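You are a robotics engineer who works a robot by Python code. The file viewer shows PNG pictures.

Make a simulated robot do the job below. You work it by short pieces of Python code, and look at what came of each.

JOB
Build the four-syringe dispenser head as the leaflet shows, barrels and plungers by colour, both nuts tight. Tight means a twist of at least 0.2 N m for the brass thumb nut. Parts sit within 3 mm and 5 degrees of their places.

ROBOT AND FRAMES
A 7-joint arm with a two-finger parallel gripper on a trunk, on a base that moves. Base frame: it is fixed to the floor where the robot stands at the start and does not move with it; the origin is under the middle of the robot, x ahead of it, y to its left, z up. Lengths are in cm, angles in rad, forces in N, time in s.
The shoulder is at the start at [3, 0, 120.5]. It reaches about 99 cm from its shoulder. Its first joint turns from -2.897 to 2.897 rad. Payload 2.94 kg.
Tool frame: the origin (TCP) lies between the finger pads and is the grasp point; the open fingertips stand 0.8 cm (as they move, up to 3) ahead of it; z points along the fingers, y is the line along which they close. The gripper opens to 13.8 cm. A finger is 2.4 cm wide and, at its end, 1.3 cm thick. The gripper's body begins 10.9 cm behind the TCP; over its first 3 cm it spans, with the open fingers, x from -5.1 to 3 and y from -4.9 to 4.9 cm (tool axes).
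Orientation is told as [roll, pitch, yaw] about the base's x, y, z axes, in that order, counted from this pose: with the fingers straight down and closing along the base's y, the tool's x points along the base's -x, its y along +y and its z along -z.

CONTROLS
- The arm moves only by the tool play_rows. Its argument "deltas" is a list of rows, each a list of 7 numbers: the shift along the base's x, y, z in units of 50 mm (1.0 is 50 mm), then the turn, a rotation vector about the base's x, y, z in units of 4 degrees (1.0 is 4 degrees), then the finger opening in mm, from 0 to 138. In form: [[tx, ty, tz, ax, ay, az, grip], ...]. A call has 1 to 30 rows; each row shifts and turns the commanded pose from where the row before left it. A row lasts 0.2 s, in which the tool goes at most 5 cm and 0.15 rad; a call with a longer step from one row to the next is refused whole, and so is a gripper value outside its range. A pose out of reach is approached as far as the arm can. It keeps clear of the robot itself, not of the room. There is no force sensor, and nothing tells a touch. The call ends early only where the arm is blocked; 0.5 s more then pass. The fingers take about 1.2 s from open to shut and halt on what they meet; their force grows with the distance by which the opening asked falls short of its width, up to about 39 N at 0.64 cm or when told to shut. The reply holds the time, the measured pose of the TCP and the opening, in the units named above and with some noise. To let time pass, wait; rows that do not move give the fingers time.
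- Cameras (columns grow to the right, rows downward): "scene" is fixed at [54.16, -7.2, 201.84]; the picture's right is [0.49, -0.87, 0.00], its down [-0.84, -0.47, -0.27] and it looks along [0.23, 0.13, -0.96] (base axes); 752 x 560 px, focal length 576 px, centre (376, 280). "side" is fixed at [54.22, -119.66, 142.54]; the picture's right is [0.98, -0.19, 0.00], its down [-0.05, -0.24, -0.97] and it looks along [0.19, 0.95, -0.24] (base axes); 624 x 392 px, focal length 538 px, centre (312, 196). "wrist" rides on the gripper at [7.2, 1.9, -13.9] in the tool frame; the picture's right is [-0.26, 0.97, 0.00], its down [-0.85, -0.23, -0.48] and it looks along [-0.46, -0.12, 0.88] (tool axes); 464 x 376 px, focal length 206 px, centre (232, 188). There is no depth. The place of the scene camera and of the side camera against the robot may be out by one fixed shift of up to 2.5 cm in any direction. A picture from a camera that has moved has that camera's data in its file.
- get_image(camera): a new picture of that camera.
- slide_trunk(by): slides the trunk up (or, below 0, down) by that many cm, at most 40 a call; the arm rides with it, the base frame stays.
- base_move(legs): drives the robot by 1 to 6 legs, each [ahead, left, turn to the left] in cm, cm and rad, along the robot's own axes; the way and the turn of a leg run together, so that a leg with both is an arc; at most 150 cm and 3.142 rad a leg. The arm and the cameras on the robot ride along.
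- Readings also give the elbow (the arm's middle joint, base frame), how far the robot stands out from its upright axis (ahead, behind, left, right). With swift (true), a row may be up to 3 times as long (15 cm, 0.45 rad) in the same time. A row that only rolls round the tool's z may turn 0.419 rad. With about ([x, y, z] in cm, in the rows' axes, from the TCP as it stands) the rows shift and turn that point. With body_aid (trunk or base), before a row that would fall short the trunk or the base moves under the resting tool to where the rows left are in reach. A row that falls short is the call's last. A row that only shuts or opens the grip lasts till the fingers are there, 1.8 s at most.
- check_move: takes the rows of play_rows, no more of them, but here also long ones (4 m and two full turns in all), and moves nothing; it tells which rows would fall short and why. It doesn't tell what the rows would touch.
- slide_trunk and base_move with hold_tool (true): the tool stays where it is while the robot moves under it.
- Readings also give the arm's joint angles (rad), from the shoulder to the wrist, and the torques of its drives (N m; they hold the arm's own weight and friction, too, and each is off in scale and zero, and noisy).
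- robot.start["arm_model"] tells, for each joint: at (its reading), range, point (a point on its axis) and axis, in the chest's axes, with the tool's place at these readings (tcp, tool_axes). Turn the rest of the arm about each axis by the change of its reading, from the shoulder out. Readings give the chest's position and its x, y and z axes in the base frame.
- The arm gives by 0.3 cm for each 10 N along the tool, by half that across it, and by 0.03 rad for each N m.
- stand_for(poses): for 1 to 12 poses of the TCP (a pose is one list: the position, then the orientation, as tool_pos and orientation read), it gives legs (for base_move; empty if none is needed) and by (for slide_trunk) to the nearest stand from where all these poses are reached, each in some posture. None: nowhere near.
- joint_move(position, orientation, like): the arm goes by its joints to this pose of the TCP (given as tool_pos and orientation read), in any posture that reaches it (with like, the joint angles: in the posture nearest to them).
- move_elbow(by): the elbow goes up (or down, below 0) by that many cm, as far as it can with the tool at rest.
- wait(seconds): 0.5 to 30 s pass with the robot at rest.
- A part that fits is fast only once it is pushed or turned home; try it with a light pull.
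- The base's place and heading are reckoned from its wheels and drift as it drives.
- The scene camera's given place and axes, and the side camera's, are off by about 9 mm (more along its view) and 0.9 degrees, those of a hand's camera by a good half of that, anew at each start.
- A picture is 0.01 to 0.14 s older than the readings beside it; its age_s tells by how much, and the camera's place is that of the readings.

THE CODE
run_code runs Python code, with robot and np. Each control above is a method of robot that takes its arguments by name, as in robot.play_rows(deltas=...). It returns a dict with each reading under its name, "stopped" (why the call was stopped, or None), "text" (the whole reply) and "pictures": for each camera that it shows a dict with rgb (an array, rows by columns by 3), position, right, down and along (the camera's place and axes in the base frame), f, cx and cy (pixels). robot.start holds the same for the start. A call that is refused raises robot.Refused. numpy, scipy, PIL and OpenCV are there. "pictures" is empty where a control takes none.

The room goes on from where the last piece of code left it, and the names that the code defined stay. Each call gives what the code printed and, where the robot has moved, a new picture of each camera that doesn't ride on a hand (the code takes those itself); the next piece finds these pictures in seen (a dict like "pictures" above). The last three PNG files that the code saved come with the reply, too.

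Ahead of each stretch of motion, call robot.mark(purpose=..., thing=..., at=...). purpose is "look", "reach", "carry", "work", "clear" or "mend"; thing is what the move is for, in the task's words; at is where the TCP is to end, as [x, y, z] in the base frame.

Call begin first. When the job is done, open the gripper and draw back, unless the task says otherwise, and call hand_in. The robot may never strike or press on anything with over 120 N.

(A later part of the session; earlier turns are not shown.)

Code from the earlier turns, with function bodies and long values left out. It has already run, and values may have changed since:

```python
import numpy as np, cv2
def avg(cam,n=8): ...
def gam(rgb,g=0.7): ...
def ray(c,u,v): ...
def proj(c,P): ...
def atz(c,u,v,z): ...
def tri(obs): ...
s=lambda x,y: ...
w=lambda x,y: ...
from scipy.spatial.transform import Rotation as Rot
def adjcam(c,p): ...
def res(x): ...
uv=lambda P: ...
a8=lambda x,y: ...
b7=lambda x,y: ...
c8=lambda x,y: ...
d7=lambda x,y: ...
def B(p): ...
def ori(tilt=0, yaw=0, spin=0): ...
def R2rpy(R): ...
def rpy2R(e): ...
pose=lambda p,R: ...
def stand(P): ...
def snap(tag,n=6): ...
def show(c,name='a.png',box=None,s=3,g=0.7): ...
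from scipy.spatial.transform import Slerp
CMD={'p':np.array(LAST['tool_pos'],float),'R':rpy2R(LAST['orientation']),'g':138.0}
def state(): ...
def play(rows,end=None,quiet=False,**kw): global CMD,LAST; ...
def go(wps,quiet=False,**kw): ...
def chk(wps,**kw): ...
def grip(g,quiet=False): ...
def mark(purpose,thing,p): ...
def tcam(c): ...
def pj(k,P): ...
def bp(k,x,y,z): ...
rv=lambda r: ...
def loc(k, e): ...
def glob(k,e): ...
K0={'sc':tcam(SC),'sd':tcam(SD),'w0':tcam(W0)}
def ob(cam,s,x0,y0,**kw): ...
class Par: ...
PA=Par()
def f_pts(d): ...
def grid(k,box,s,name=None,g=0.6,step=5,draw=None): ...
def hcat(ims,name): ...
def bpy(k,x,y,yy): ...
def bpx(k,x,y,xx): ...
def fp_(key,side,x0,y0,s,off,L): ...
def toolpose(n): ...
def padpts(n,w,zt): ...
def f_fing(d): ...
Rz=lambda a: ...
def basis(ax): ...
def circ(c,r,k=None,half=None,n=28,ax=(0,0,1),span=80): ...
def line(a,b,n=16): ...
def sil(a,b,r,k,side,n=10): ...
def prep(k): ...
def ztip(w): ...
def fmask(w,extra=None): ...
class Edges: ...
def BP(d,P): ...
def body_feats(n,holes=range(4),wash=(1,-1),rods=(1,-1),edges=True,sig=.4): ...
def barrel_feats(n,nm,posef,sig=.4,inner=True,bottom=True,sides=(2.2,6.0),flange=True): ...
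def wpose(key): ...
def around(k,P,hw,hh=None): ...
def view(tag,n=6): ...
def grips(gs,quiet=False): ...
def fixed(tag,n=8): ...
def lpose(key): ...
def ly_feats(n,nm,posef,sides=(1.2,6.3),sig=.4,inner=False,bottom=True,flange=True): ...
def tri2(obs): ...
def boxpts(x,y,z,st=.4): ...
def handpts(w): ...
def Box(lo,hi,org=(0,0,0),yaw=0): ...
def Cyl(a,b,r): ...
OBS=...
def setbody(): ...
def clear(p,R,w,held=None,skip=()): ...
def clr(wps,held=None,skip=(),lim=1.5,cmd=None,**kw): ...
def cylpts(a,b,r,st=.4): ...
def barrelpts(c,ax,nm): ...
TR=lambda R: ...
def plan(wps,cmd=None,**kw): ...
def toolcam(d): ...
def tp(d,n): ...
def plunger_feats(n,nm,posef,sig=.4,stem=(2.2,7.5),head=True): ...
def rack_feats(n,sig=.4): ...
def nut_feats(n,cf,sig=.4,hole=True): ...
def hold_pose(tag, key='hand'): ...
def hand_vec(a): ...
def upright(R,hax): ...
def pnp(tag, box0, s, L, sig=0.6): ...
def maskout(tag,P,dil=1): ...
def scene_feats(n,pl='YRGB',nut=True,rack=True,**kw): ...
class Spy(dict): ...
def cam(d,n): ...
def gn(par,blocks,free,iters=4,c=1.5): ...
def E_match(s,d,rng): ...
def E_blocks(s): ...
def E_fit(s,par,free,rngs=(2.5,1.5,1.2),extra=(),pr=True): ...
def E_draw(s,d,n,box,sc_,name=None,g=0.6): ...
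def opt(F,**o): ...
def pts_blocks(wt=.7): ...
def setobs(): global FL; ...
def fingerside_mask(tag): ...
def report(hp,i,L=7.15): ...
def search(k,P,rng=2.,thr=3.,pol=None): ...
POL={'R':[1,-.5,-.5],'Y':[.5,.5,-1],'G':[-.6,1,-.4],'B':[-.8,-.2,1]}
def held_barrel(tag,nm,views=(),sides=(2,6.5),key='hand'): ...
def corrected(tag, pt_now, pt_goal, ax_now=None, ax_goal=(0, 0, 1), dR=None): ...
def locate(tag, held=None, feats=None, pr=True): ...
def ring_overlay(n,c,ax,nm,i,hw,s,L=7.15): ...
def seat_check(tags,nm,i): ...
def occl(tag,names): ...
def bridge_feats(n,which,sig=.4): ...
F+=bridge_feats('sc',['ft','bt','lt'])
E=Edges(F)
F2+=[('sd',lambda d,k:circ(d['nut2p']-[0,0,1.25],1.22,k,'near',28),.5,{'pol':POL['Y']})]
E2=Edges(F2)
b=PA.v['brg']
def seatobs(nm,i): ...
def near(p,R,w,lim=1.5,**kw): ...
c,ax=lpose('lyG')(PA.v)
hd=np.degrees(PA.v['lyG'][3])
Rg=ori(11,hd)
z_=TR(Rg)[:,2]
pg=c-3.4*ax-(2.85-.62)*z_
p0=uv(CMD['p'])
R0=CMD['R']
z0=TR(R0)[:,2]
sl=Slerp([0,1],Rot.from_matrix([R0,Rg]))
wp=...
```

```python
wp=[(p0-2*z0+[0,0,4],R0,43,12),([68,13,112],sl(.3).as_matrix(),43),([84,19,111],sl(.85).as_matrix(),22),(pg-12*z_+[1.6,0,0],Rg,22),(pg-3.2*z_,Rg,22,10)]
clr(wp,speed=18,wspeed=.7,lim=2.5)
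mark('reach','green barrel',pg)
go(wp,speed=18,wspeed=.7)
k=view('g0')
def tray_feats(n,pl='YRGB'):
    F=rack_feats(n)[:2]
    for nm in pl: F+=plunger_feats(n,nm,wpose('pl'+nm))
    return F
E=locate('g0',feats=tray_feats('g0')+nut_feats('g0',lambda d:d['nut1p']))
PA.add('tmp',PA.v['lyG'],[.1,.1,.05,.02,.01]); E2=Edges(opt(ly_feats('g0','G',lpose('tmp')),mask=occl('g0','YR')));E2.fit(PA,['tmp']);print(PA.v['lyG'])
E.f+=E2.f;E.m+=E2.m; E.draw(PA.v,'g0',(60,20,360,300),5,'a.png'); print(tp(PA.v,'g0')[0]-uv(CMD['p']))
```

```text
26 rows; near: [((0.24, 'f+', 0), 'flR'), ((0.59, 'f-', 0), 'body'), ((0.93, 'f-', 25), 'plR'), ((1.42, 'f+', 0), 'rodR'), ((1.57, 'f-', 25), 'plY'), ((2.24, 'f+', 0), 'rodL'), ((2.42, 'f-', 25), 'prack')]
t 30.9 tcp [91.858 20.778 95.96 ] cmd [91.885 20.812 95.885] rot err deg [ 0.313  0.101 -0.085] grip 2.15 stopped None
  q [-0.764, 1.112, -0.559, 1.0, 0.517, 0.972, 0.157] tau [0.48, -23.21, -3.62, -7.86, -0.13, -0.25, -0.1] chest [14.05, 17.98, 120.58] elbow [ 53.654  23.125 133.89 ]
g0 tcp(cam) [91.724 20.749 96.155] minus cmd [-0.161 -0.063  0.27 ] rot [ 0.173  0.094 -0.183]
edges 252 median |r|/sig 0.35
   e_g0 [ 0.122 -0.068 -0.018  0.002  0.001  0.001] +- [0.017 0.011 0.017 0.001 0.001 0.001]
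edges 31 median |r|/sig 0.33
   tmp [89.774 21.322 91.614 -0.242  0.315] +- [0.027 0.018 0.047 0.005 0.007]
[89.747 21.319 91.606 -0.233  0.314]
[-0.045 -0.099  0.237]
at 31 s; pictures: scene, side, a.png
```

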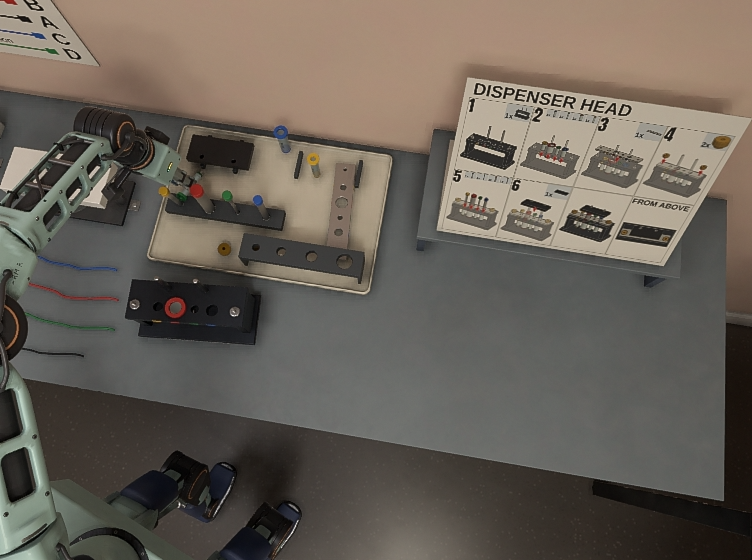

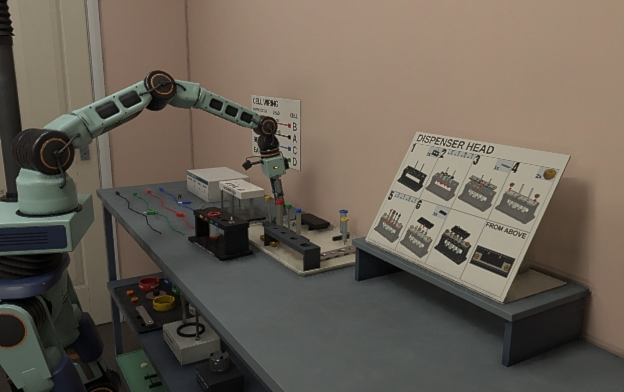

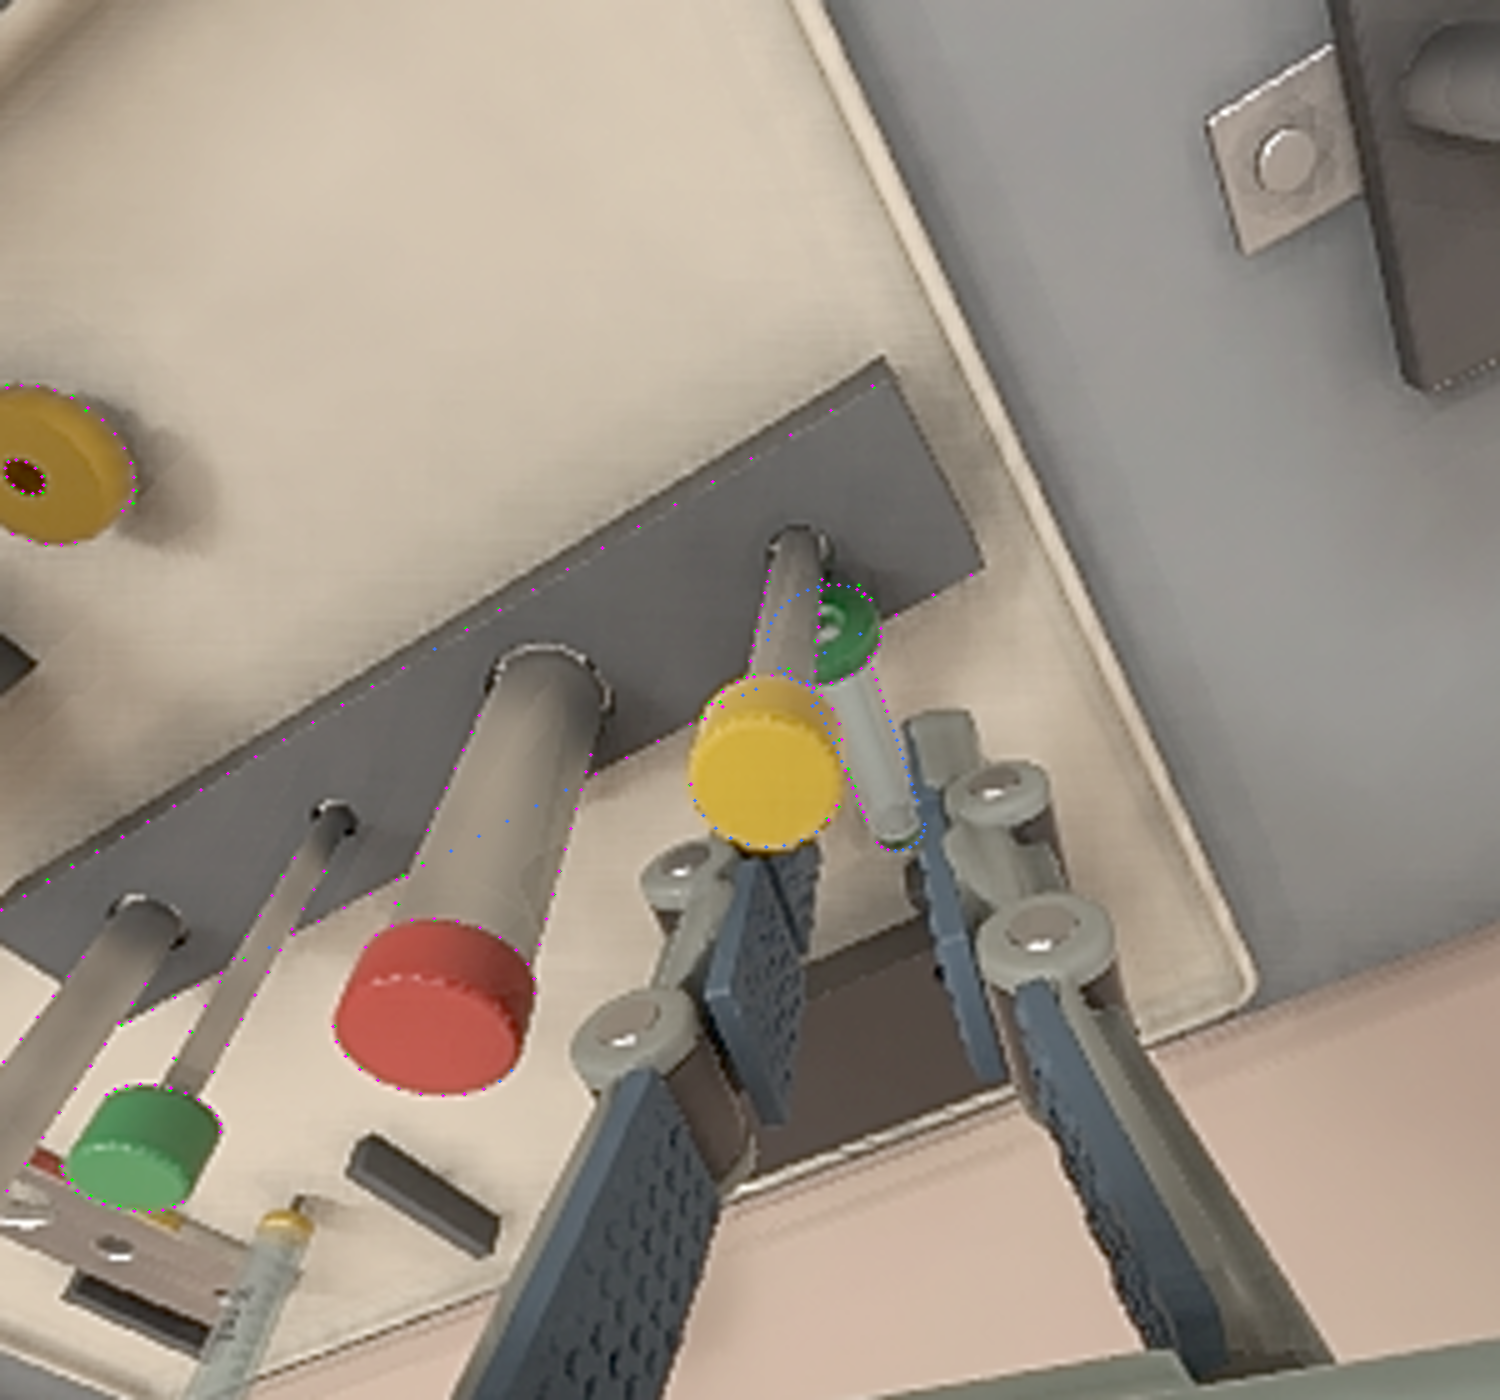

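```python
def off(tag): return tp(PA.v,tag)[0]-uv(CMD['p'])
o_=off('g0')
go([(pg-o_,Rg,22)],speed=6,quiet=True)
grips([17,12,8,8])
k=view('g1'); E=locate('g1',feats=tray_feats('g1')+nut_feats('g1',lambda d:d['nut1p']))
p,R=tp(PA.v,'g1'); c,ax=lpose('lyG')(PA.v); hc=R.T@(c-p); hax=R.T@ax; print(hc,hax,np.degrees(np.arctan2(hax[0],-hax[2])))
PA.add('hand',[hc[0],0,hc[2],np.arctan2(hax[0],-hax[2]),0],[.1,.05,.1,.015,.005])
E2=Edges(opt(ly_feats('g1','G',hold_pose('g1')),mask=fingerside_mask('g1'))); E2.match(PA.v,1.5)
E.f+=E2.f;E.m+=E2.m; E.draw(PA.v,'g1',(150,90,330,260),7,'a.png')
```

```text
t 33.7 tcp [92.489 20.612 92.42 ] cmd [92.524 20.77  92.507] rot err deg [ 0.285  0.226 -0.096] grip 1.34 stopped None
  q [-0.744, 1.182, -0.538, 0.955, 0.524, 0.941, 0.164] tau [0.11, -24.49, -3.91, -7.58, -0.12, -0.37, -0.19] chest [14.06, 17.98, 120.58] elbow [ 54.463  22.659 131.58 ]
g1 tcp(cam) [92.459 20.72  92.678] minus cmd [-0.065 -0.05   0.17 ] rot [ 0.156  0.153 -0.11 ]
edges 218 median |r|/sig 0.33
   e_g1 [ 0.018 -0.028  0.009  0.003  0.     0.   ] +- [0.016 0.012 0.013 0.001 0.001 0.001]
[ 2.935 -0.076  0.522] [ 0.877  0.    -0.481] 61.24883640409603
at 34 s; pictures: scene, side, a.png
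```

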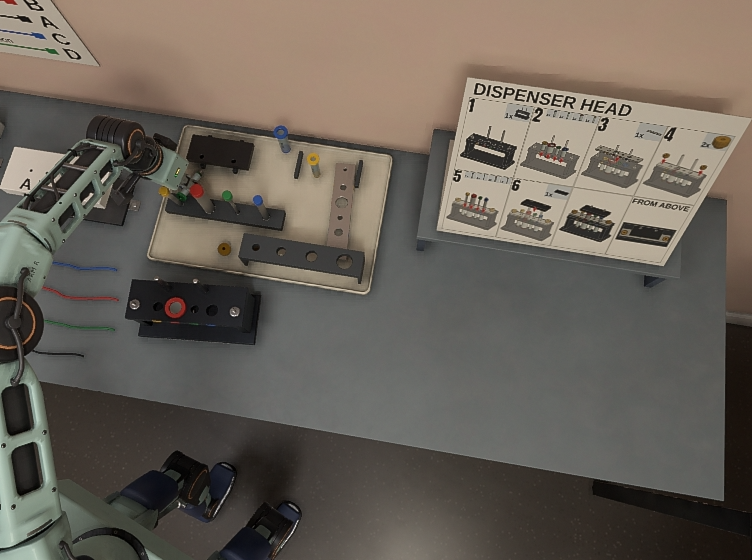

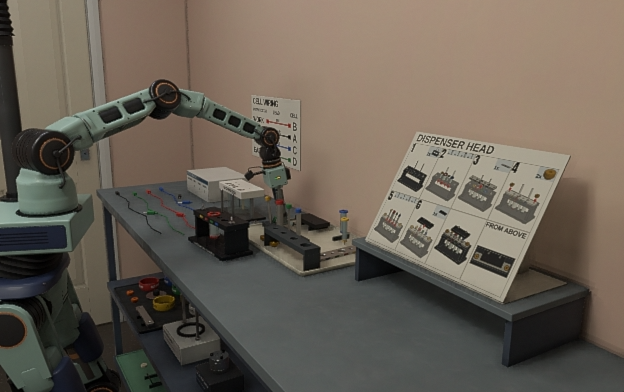

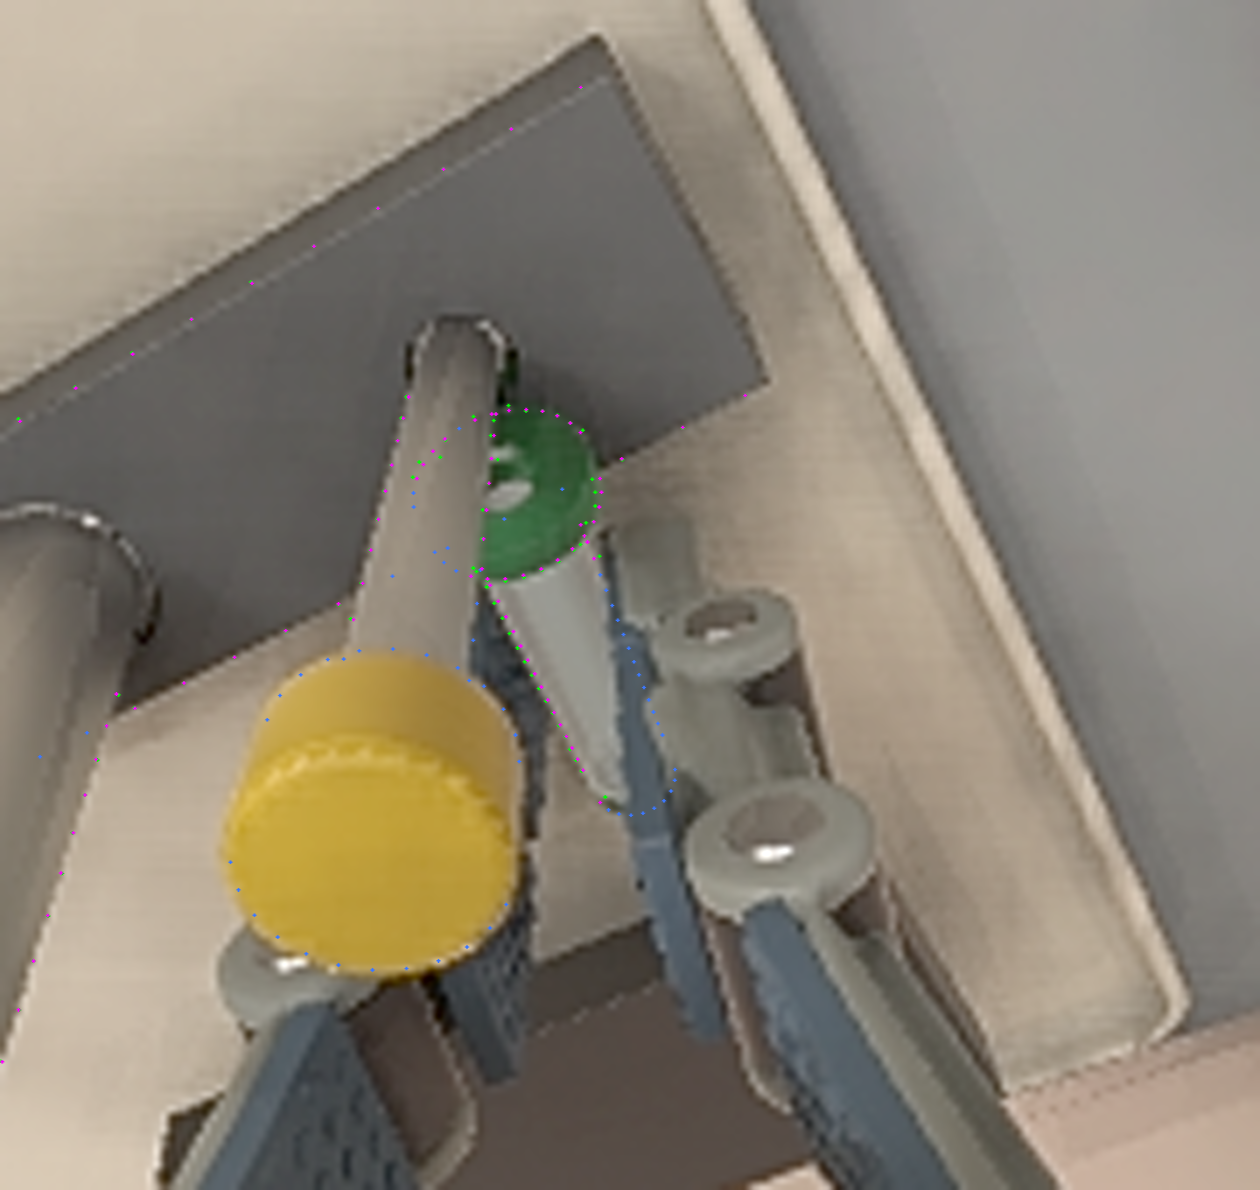

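```python
hc,hax=hand_vec(PA.v['hand']); HP=barrelpts(hc,hax,'G'); Rg=CMD['R']
Rf=upright(ori(61,50,180),hax); hole=BP(PA.v,[0,PA.v['hy'][2],0]); oF=np.array([0,-.12,.18]); pf=hole+[0,0,7.15+1.35]-TR(Rf)@hc-oF
sl=Slerp([0,1],Rot.from_matrix([Rg,Rf])); p0=uv(CMD['p'])
wp2=[(p0+[.7,-.15,3],Rg,None,8),(p0+[.7,-.3,13],Rg,None),([80,16,114],sl(.35).as_matrix(),None),(pf+[1,0,7.5],sl(.95).as_matrix(),None),(pf,Rf,None,9)]
clr(wp2,held=HP,lim=2.5,speed=18,wspeed=.7); chk(wp2,speed=18,wspeed=.7)
```

```text
27 rows; near: [((-0.07, 'held', 0), 'floor'), ((-0.01, 'held', 0), 'prack'), ((0.01, 'held', 0), 'plY'), ((0.17, 'held', 26), 'body'), ((0.53, 'held', 2), 'pusher'), ((1.09, 'held', 26), 'flR'), ((1.67, 'f-', 0), 'plR'), ((1.7, 'held', 19), 'rodR'), ((2.27, 'f+', 0), 'rimL')]
27 every row is in reach
at 34 s; pictures: scene, side
```

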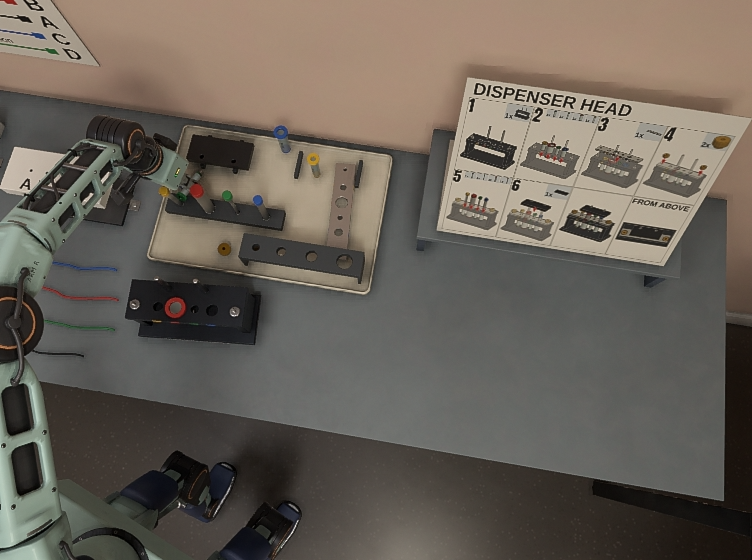

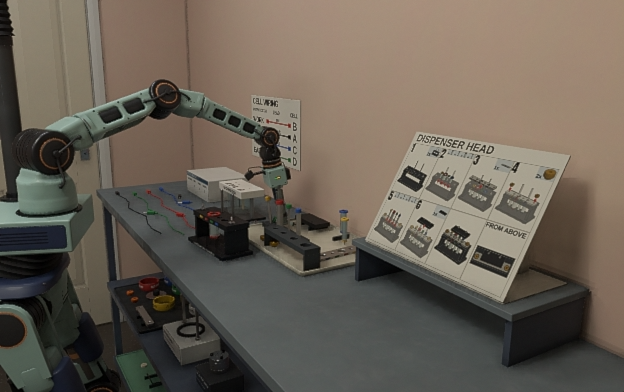

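```python
wp2=[(p0+[.4,-.1,3],Rg,None,8),(p0+[.6,-.3,13],Rg,None),([80,16,115],sl(.35).as_matrix(),None),(pf+[.5,0,8.5],sl(.95).as_matrix(),None),(pf,Rf,None,9)]
clr(wp2,held=HP,lim=2.5,speed=18,wspeed=.7)
mark('carry','green barrel',pf-[0,0,3.3])
go(wp2,speed=18,wspeed=.7)
k=view('g2'); fixed('g2'); E=locate('g2',HP,feats=scene_feats('g2',holes=(0,2,3),pl='RGB'))
PA.v['dimG']=np.array([1.076,.38,.655]); hp=hold_pose('g2')
E2=Edges(opt(barrel_feats('g2','G',hp,sides=None,bottom=False,inner=False),mask=None)+opt(barrel_feats('g2','G',hp,flange=False,inner=False,bottom=False,sides=(1.5,6.5)),mask=fingerside_mask('g2'))+barrel_feats('sc_g2','G',hp,sides=None,bottom=False,inner=False))
print(PA.v['hand']);E2.fit(PA,['hand'],rngs=(1.5,1.1)); c,ax,hole=report(hp,2)
E.f+=E2.f;E.m+=E2.m; E.draw(PA.v,'g2',(150,50,430,310),5,'a.png')
hcat([ring_overlay('g2',c,ax,'G',2,22,14),ring_overlay('sc_g2',c,ax,'G',2,14,16),ring_overlay('sd_g2',c,ax,'G',2,12,18)],'b.png')
```

```text
27 rows; near: [((-0.06, 'held', 0), 'floor'), ((-0.03, 'held', 0), 'plY'), ((0.0, 'held', 0), 'prack'), ((0.17, 'held', 26), 'body'), ((0.8, 'held', 2), 'pusher'), ((1.09, 'held', 26), 'flR'), ((1.67, 'f-', 0), 'plR'), ((1.74, 'f+', 26), 'rodR'), ((2.27, 'f+', 0), 'rimL')]
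t 39.5 tcp [ 65.096   9.017 104.13 ] cmd [ 65.128   9.145 104.11 ] rot err deg [ 0.105 -0.232 -0.107] grip 1.34 stopped None
  q [-0.244, 0.623, -0.593, 2.33, 1.611, 1.386, 0.309] tau [-0.19, -13.62, -1.59, -3.97, 0.46, 1.46, -0.11] chest [13.97, 18.1, 120.48] elbow [ 45.516   7.006 148.15 ]
g2 tcp(cam) [ 64.965   9.041 104.413] minus cmd [-0.163 -0.104  0.303] rot [ 0.068 -0.147 -0.115]
edges 286 median |r|/sig 0.31
   e_g2 [ 0.1   -0.016 -0.061  0.    -0.    -0.001] +- [0.018 0.025 0.025 0.001 0.001 0.001]
[2.935 0.    0.522 1.069 0.   ]
edges 83 median |r|/sig 0.4
   hand [ 2.956 -0.022  0.454  1.071 -0.001] +- [0.018 0.01  0.039 0.01  0.004]
bottom - hole [-0.094 -0.035  1.471] axis [-0.002  0.001  1.   ]
at 40 s; pictures: scene, side, a.png, b.png
```

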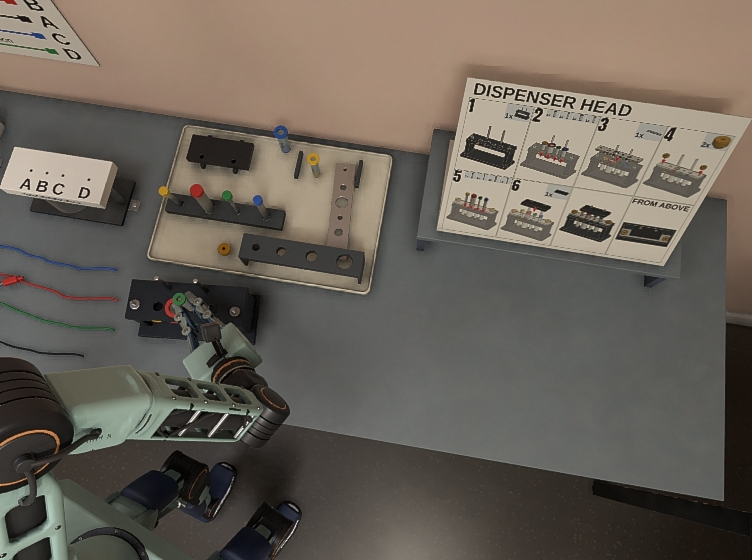

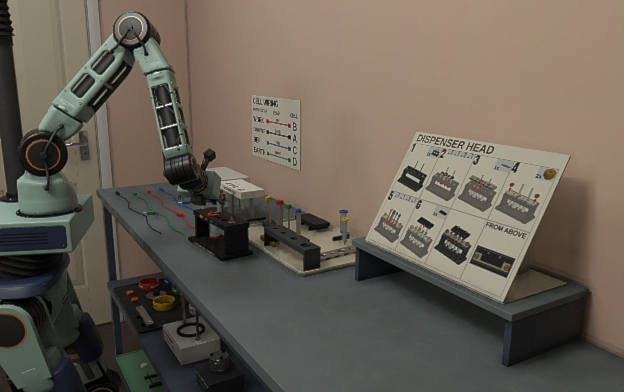

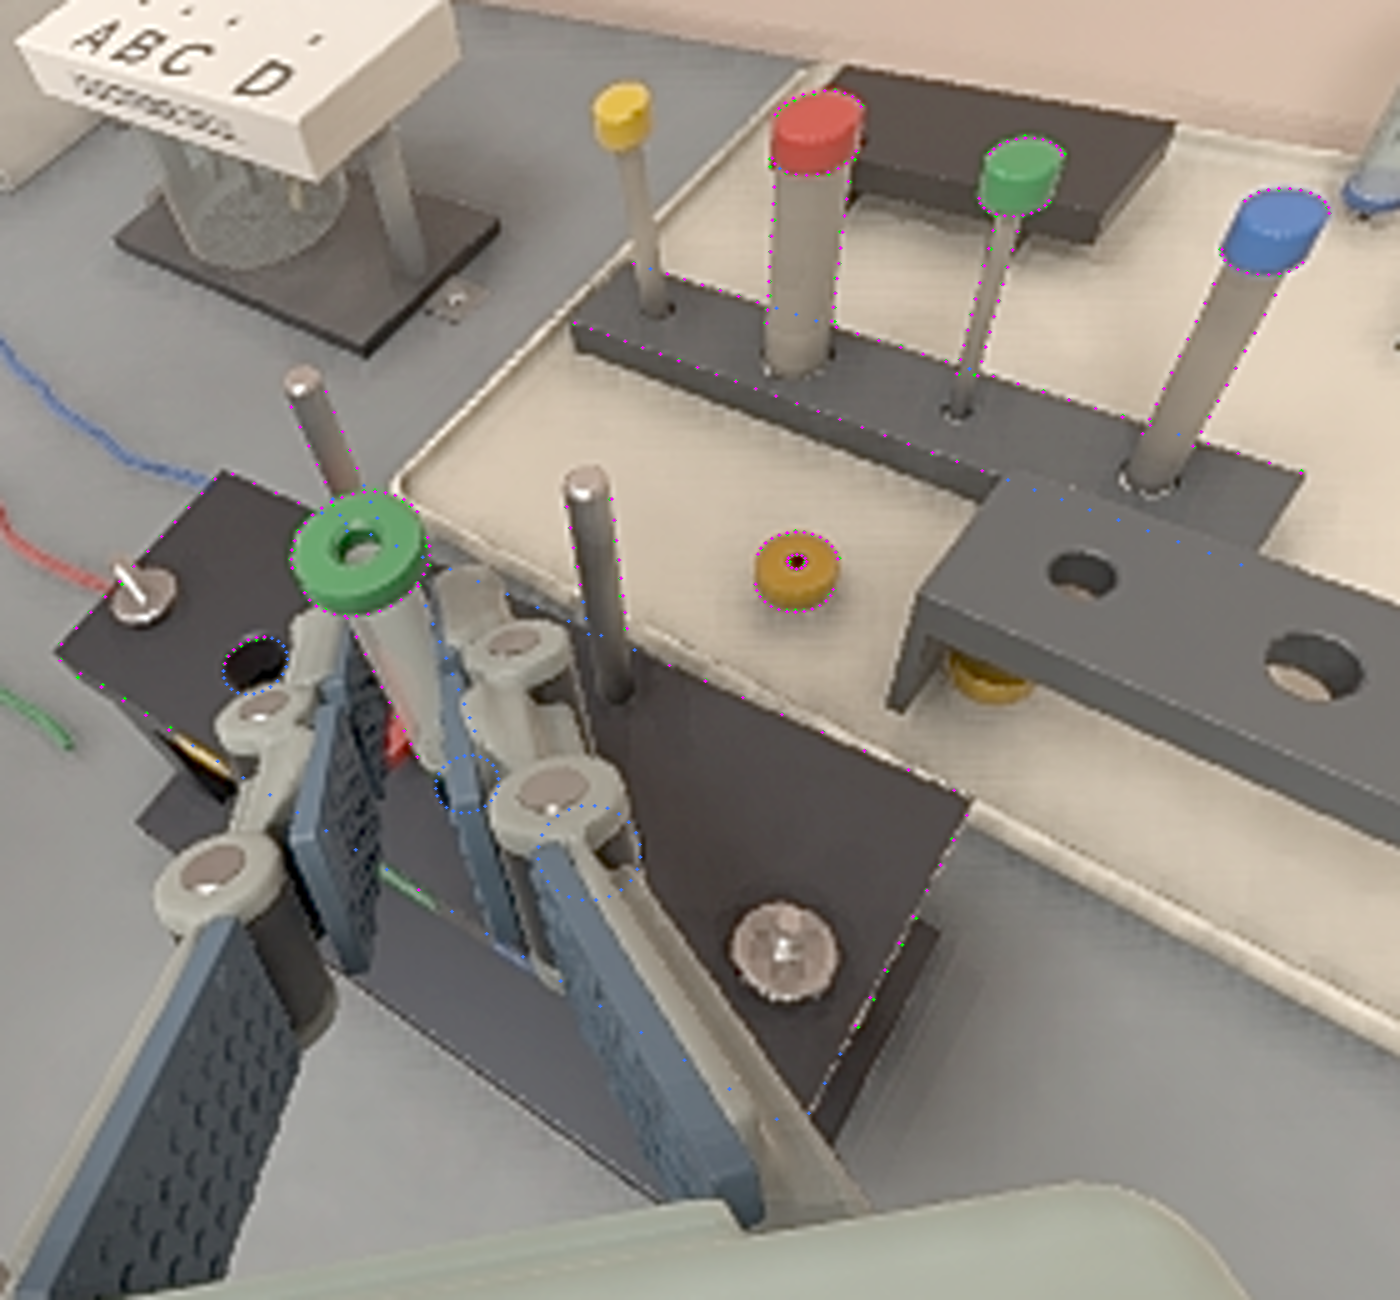

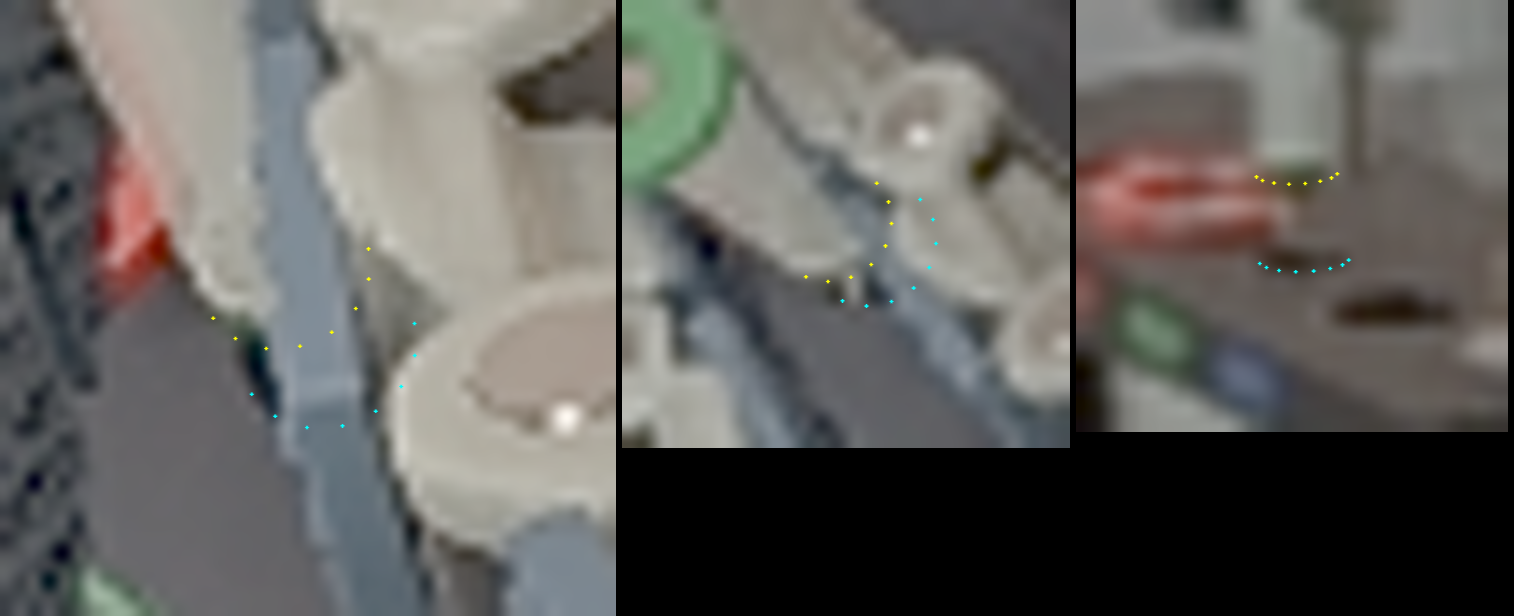

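```python
p0=uv(CMD['p']); go([(p0+[.07,.01,-.9],None,None),(p0+[.07,.01,-1.97],None,None,2)],speed=3)
k=view('g3'); hc,hax=hand_vec(PA.v['hand']); E=locate('g3',barrelpts(hc,hax,'G'),feats=scene_feats('g3',holes=(0,2,3),pl='RGB'))
def recheck(tag,nm,i):
    PA.add('h2',PA.v['hand'],[.3,.05,.3,.02,.003]); hp=hold_pose(tag,'h2')
    E2=Edges(opt(barrel_feats(tag,nm,hp,sides=None,bottom=False,inner=False),mask=None)); E2.fit(PA,['h2'],pr=False); print('in hand now',PA.v['h2'],'before',PA.v['hand'])
    report(hold_pose(tag),i); return E2
E2=recheck('g3','G',2)
hcat([grid(K0['g2'],(190,130,280,230),8),grid(K0['g3'],(190,130,280,230),8)],'a.png')
```

```text
t 41.1 tcp [ 65.129   9.164 102.01 ] cmd [ 65.198   9.155 102.14 ] rot err deg [ 0.114 -0.132 -0.128] grip 1.34 stopped None
  q [-0.225, 0.686, -0.564, 2.321, 1.646, 1.395, 0.26] tau [-0.45, -15.17, -1.83, -3.59, 0.29, 1.51, -0.11] chest [13.98, 18.1, 120.48] elbow [ 46.805   6.132 146.61 ]
g3 tcp(cam) [ 65.071   9.17  102.281] minus cmd [-0.127  0.015  0.141] rot [ 0.052 -0.015 -0.06 ]
edges 316 median |r|/sig 0.28
   e_g3 [ 0.073 -0.086  0.03  -0.    -0.001 -0.   ] +- [0.014 0.02  0.021 0.001 0.001 0.   ]
in hand now [ 2.963 -0.009  0.46   1.069 -0.001] before [ 2.956 -0.022  0.454  1.071 -0.001]
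bottom - hole [-0.011  0.014 -0.573] axis [-0.     0.002  1.   ]
at 41 s; pictures: scene, side, a.png
```

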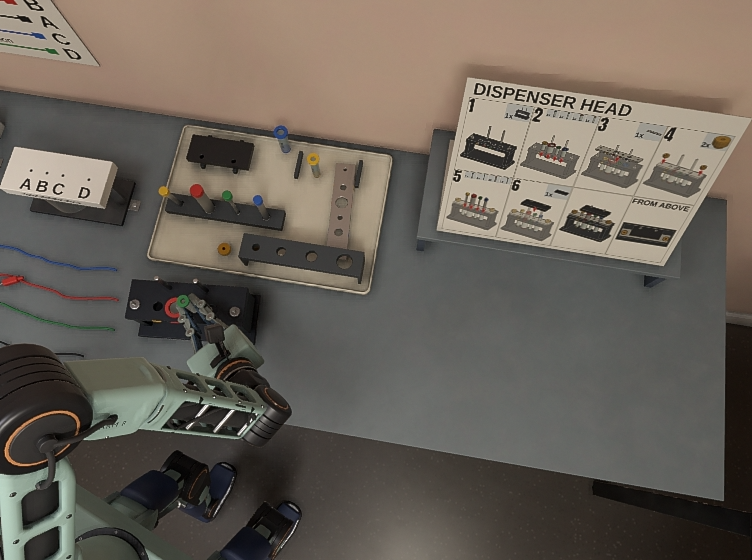

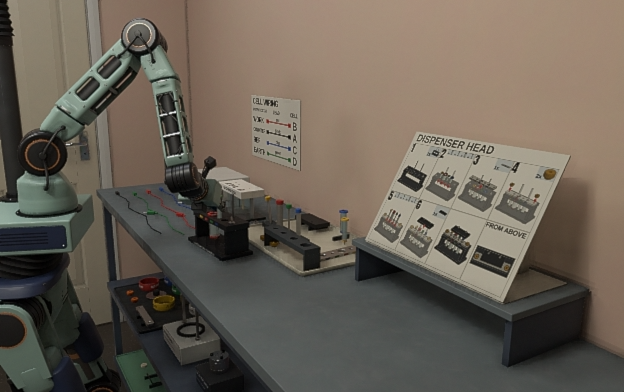

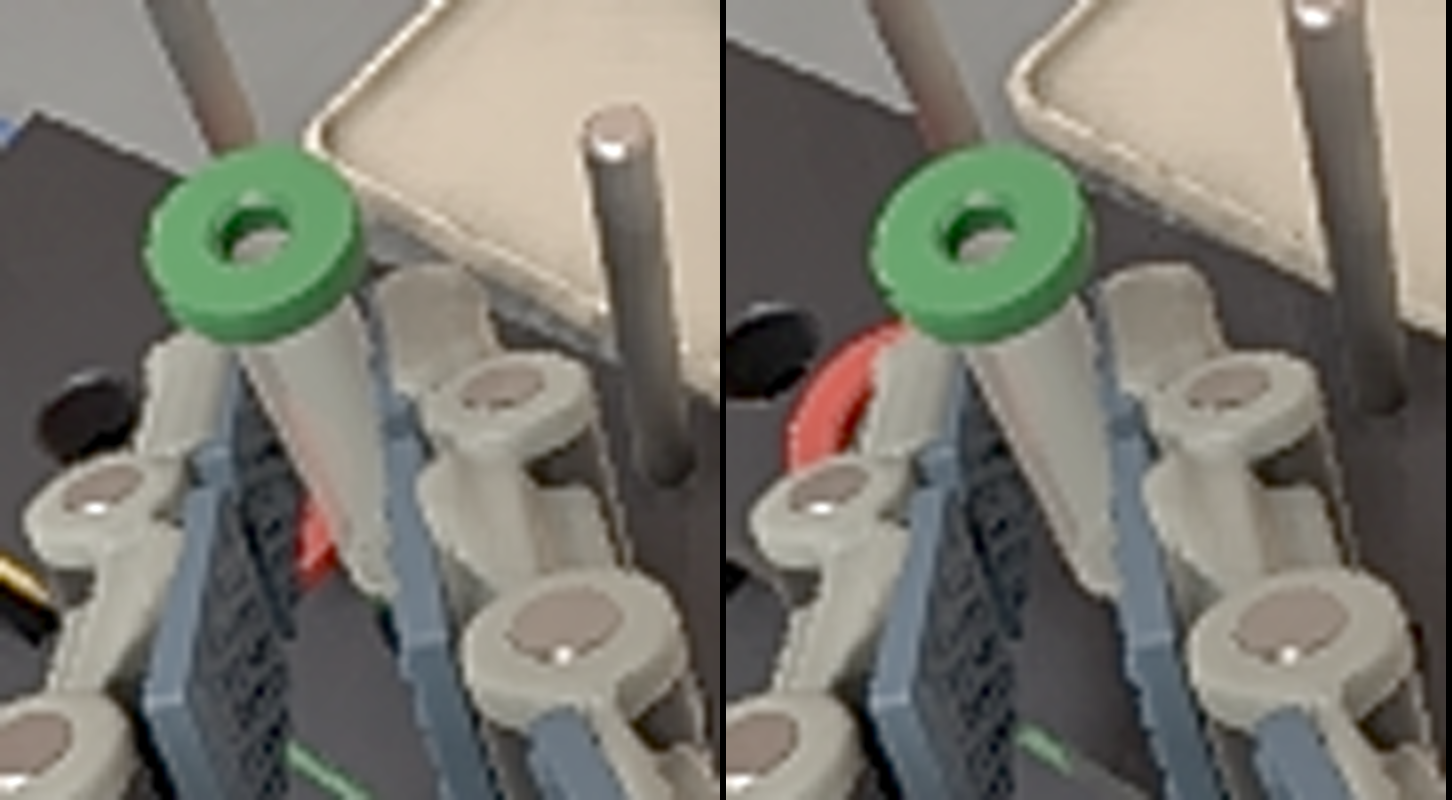

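```python
p,R=tp(PA.v,'g3'); dz=1.45; print(near(p-[0,0,dz],R,1.34),near(p-[0,0,dz],R,2.8))
if min(near(p-[0,0,dz],R,2.8)[0][0],near(p-[0,0,dz],R,1.34)[0][0])>.15:
    go([(uv(CMD['p'])-[0,0,dz],None,None)],speed=3,quiet=True)
    mark('clear','green barrel',p-5*R[:,2])
    grips([17,17,17,28,28,28])
    k=view('g4'); fixed('g4'); locate('g4',pr=False,feats=scene_feats('g4',holes=(0,3),pl='RGB')); seat_check(['g4','sc_g4'],'G',2); grid(k,(150,100,330,260),7,'a.png')
```

```text
[(0.38, 'f-', 'body'), (0.45, 'f-', 'flR'), (1.42, 'f+', 'rodR')] [(0.28, 'f-', 'flR'), (0.32, 'f-', 'body'), (0.66, 'f+', 'rodR')]
t 43.9 tcp [ 65.02    9.129 100.48 ] cmd [ 65.198   9.155 100.69 ] rot err deg [ 0.114 -0.132 -0.014] grip 2.77 stopped None
  q [-0.211, 0.731, -0.545, 2.313, 1.669, 1.401, 0.223] tau [0.18, -14.72, -1.81, -3.21, 0.31, 1.56, -0.17] chest [13.98, 18.1, 120.48] elbow [ 48.05   5.87 145.23]
g4 tcp(cam) [ 65.147   9.08  100.748] minus cmd [-0.051 -0.075  0.058] rot [-0.014 -0.099 -0.123]
G flange top rel. hole [0.063 0.111 0.389]
at 44 s; pictures: scene, side, a.png
```

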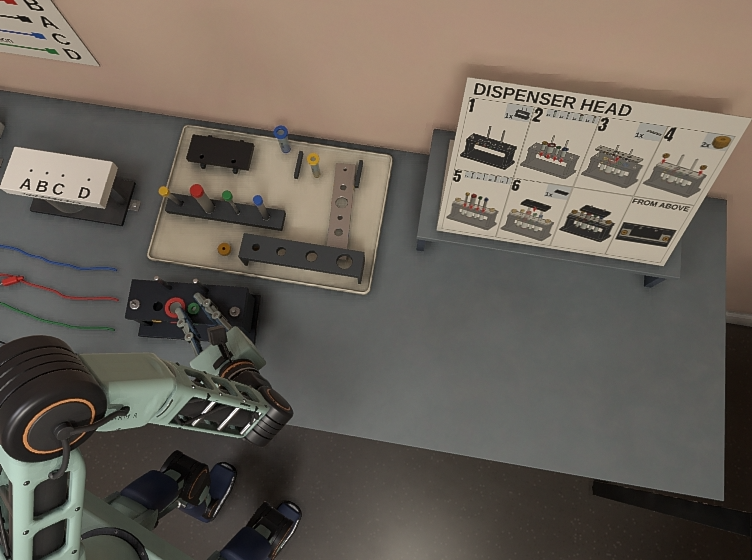

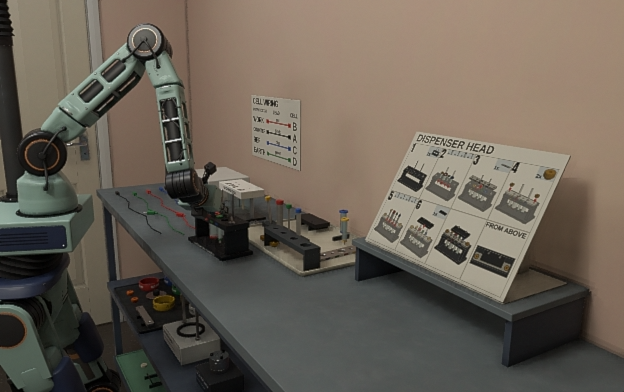

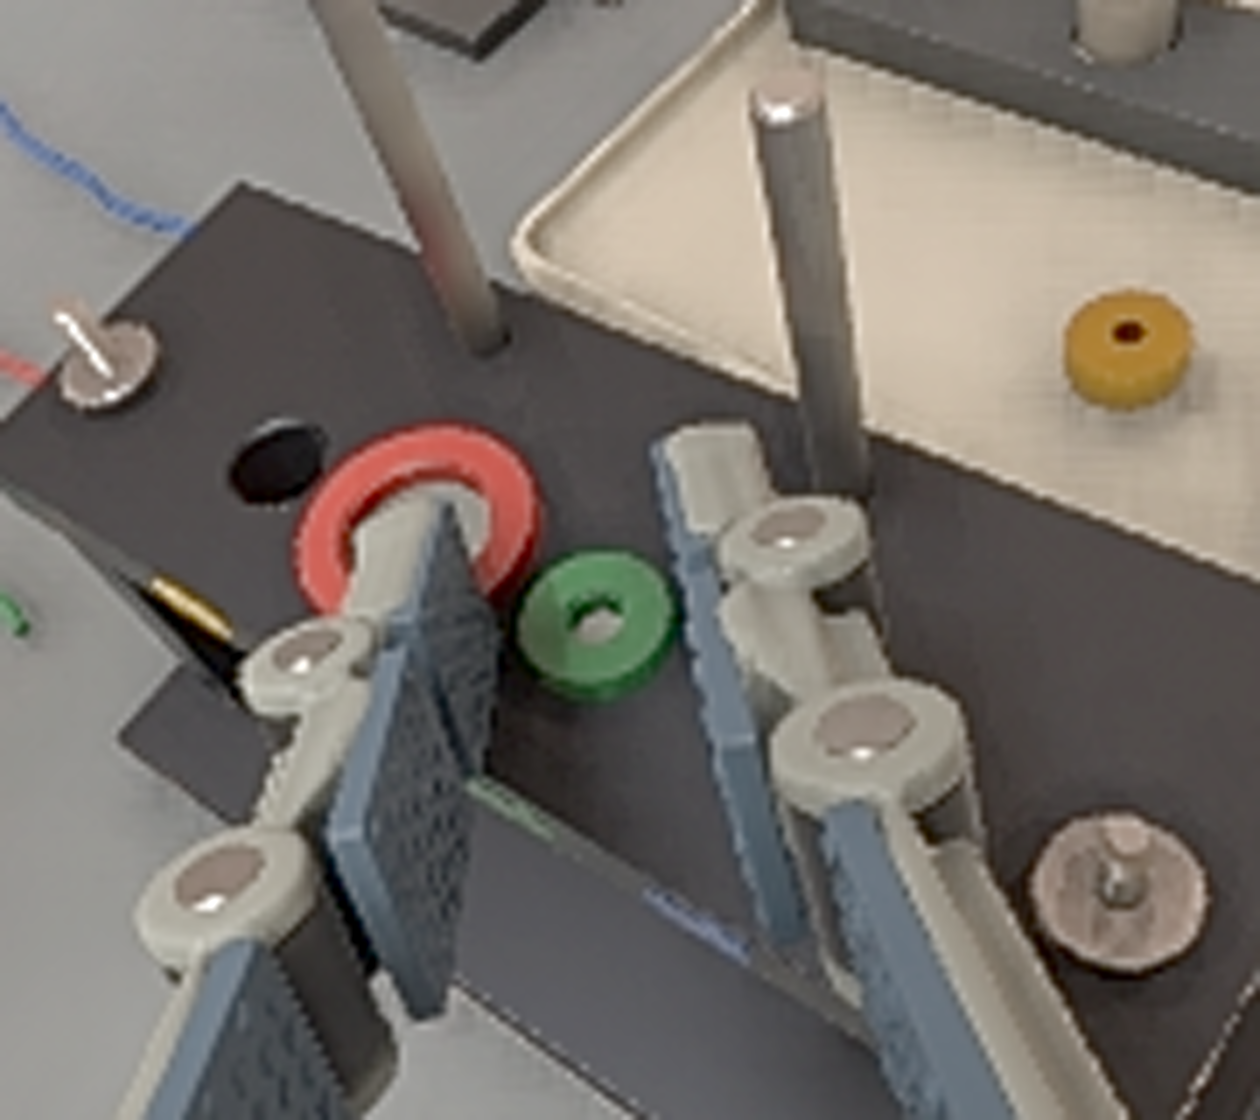

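```python
seatobs('G',2)
PA.add('dimY',[1.22,.53,.80],.03);PA.add('dimB',[1.42,.72,1.0],.03)
for nm in 'YB': PA.add('bar'+nm,PA.v['bar'+nm]+[0,0,.4,0,0],[1,1,1,.003,.003],mu=np.r_[PA.v['bar'+nm][:2],96.94,0,0])
F=[]
for t in('sc','sc_g4','sd','v0','v2','g0','g1','r1'): F+=barrel_feats(t,'Y',wpose('barY'),inner=False,bottom=False)
for t in('sc','sc_g4','sd','v0','g2','g3','g4'): F+=barrel_feats(t,'B',wpose('barB'),inner=False,bottom=False,sides=None if t=='sd' else (2.2,6))
E=Edges(F);E.fit(PA,['barY','barB','dimY','dimB'])
for nm in 'YB': c=PA.v['bar'+nm][:3]; OBS['bar'+nm]=Cyl(c-[0,0,8],c,PA.v['dim'+nm][0])
PA.v['barY'][2]=96.94;PA.v['barB'][2]=96.94
c=PA.v['barY'][:3]; Rg=ori(55,15,180); z_=TR(Rg)[:,2]; pg=c-[0,0,2.85]-(2.85-1.0)*z_
print(pg,near(pg,TR(Rg),3.6,lim=7))
p0=uv(CMD['p']); R0=CMD['R']; z0=TR(R0)[:,2]; sl=Slerp([0,1],Rot.from_matrix([R0,Rg]))
wp=[(p0-1.5*z0+[0,0,3],R0,28,10),([66,4,108],sl(.15).as_matrix(),36),([82,-6,106],sl(.8).as_matrix(),36),(pg-7.5*z_,Rg,36,12)]
clr(wp,speed=18,lim=6); chk(wp+[(pg,Rg,36)],speed=18)
```

```text
edges 633 median |r|/sig 0.36
   barY [100.159  -4.901  96.901   0.     -0.001] +- [0.011 0.011 0.009 0.002 0.002]
   barB [104.96    2.777  96.895  -0.001  -0.002] +- [0.018 0.008 0.012 0.003 0.002]
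   dimY [1.195 0.53  0.823] +- [0.008 0.03  0.01 ]
   dimB [1.408 0.72  1.015] +- [0.007 0.03  0.009]
[98.695 -5.294 95.151] [(0.6, 'f-', 'barY'), (2.31, 'f-', 'rail1'), (3.62, 'f+', 'floor'), (3.92, 'palm', 'bridge'), (4.52, 'f-', 'barB'), (5.06, 'f+', 'rail2'), (5.74, 'palm', 'plB'), (6.45, 'f+', 'rimB'), (6.54, 'f+', 'wall'), (6.65, 'f-', 'prack')]
17 rows; near: [((0.18, 'f+', 0), 'flG'), ((0.38, 'f-', 0), 'flR'), ((0.42, 'f+', 0), 'body'), ((0.81, 'f+', 0), 'rodR'), ((1.94, 'f+', 0), 'studR'), ((4.18, 'f+', 16), 'barY'), ((4.54, 'f-', 0), 'rodL'), ((5.71, 'f-', 14), 'plB')]
19 every row is in reach
at 44 s; pictures: scene, side
```

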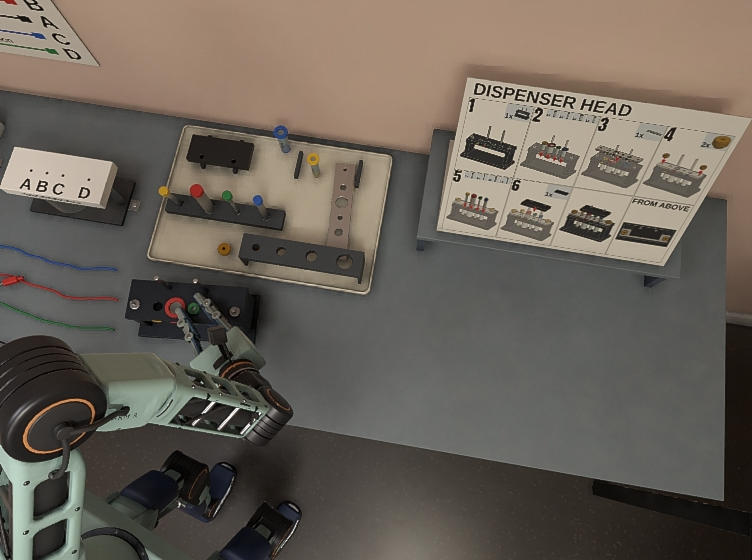

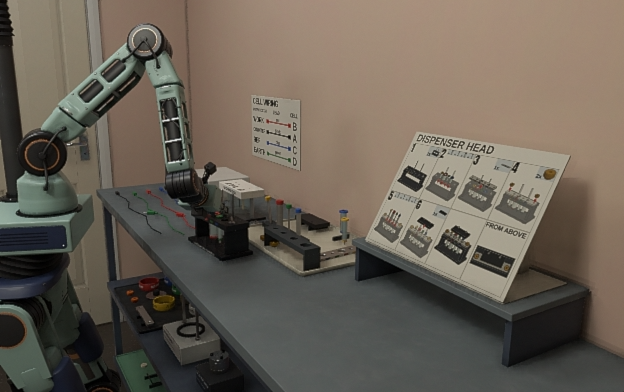

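```python
wp=[(p0-.6*z0+[0,0,3],R0,28,10),([66,4,108],sl(.15).as_matrix(),36),([81,-7,106],sl(.8).as_matrix(),36),(pg-9*z_,Rg,36,12)]
clr(wp,speed=18,lim=6)
mark('reach','yellow barrel',pg)
go(wp,speed=18)
k=view('y0'); grid(k,(0,0,464,376),3,'a.png')
```

```text
16 rows; near: [((0.25, 'f+', 0), 'flG'), ((0.35, 'f-', 0), 'flR'), ((0.45, 'f+', 0), 'body'), ((0.72, 'f+', 2), 'rodR'), ((1.94, 'f+', 0), 'studR'), ((4.47, 'f-', 0), 'rodL'), ((5.61, 'f-', 15), 'barY')]
t 47.5 tcp [ 91.501  -7.114 100.22 ] cmd [ 91.574  -7.202 100.313] rot err deg [-0.031 -0.012 -0.19 ] grip 3.56 stopped None
  q [-0.276, 0.949, -0.564, 1.628, 2.007, 0.906, 0.967] tau [-0.4, -21.66, -3.57, -6.73, 0.98, 0.71, -0.19] chest [13.97, 18.12, 120.51] elbow [ 53.169   7.124 139.37 ]
y0 tcp(cam) [ 91.532  -7.087 100.491] minus cmd [-0.042  0.115  0.178] rot [ 0.138  0.042 -0.105]
at 48 s; pictures: scene, side, a.png
```

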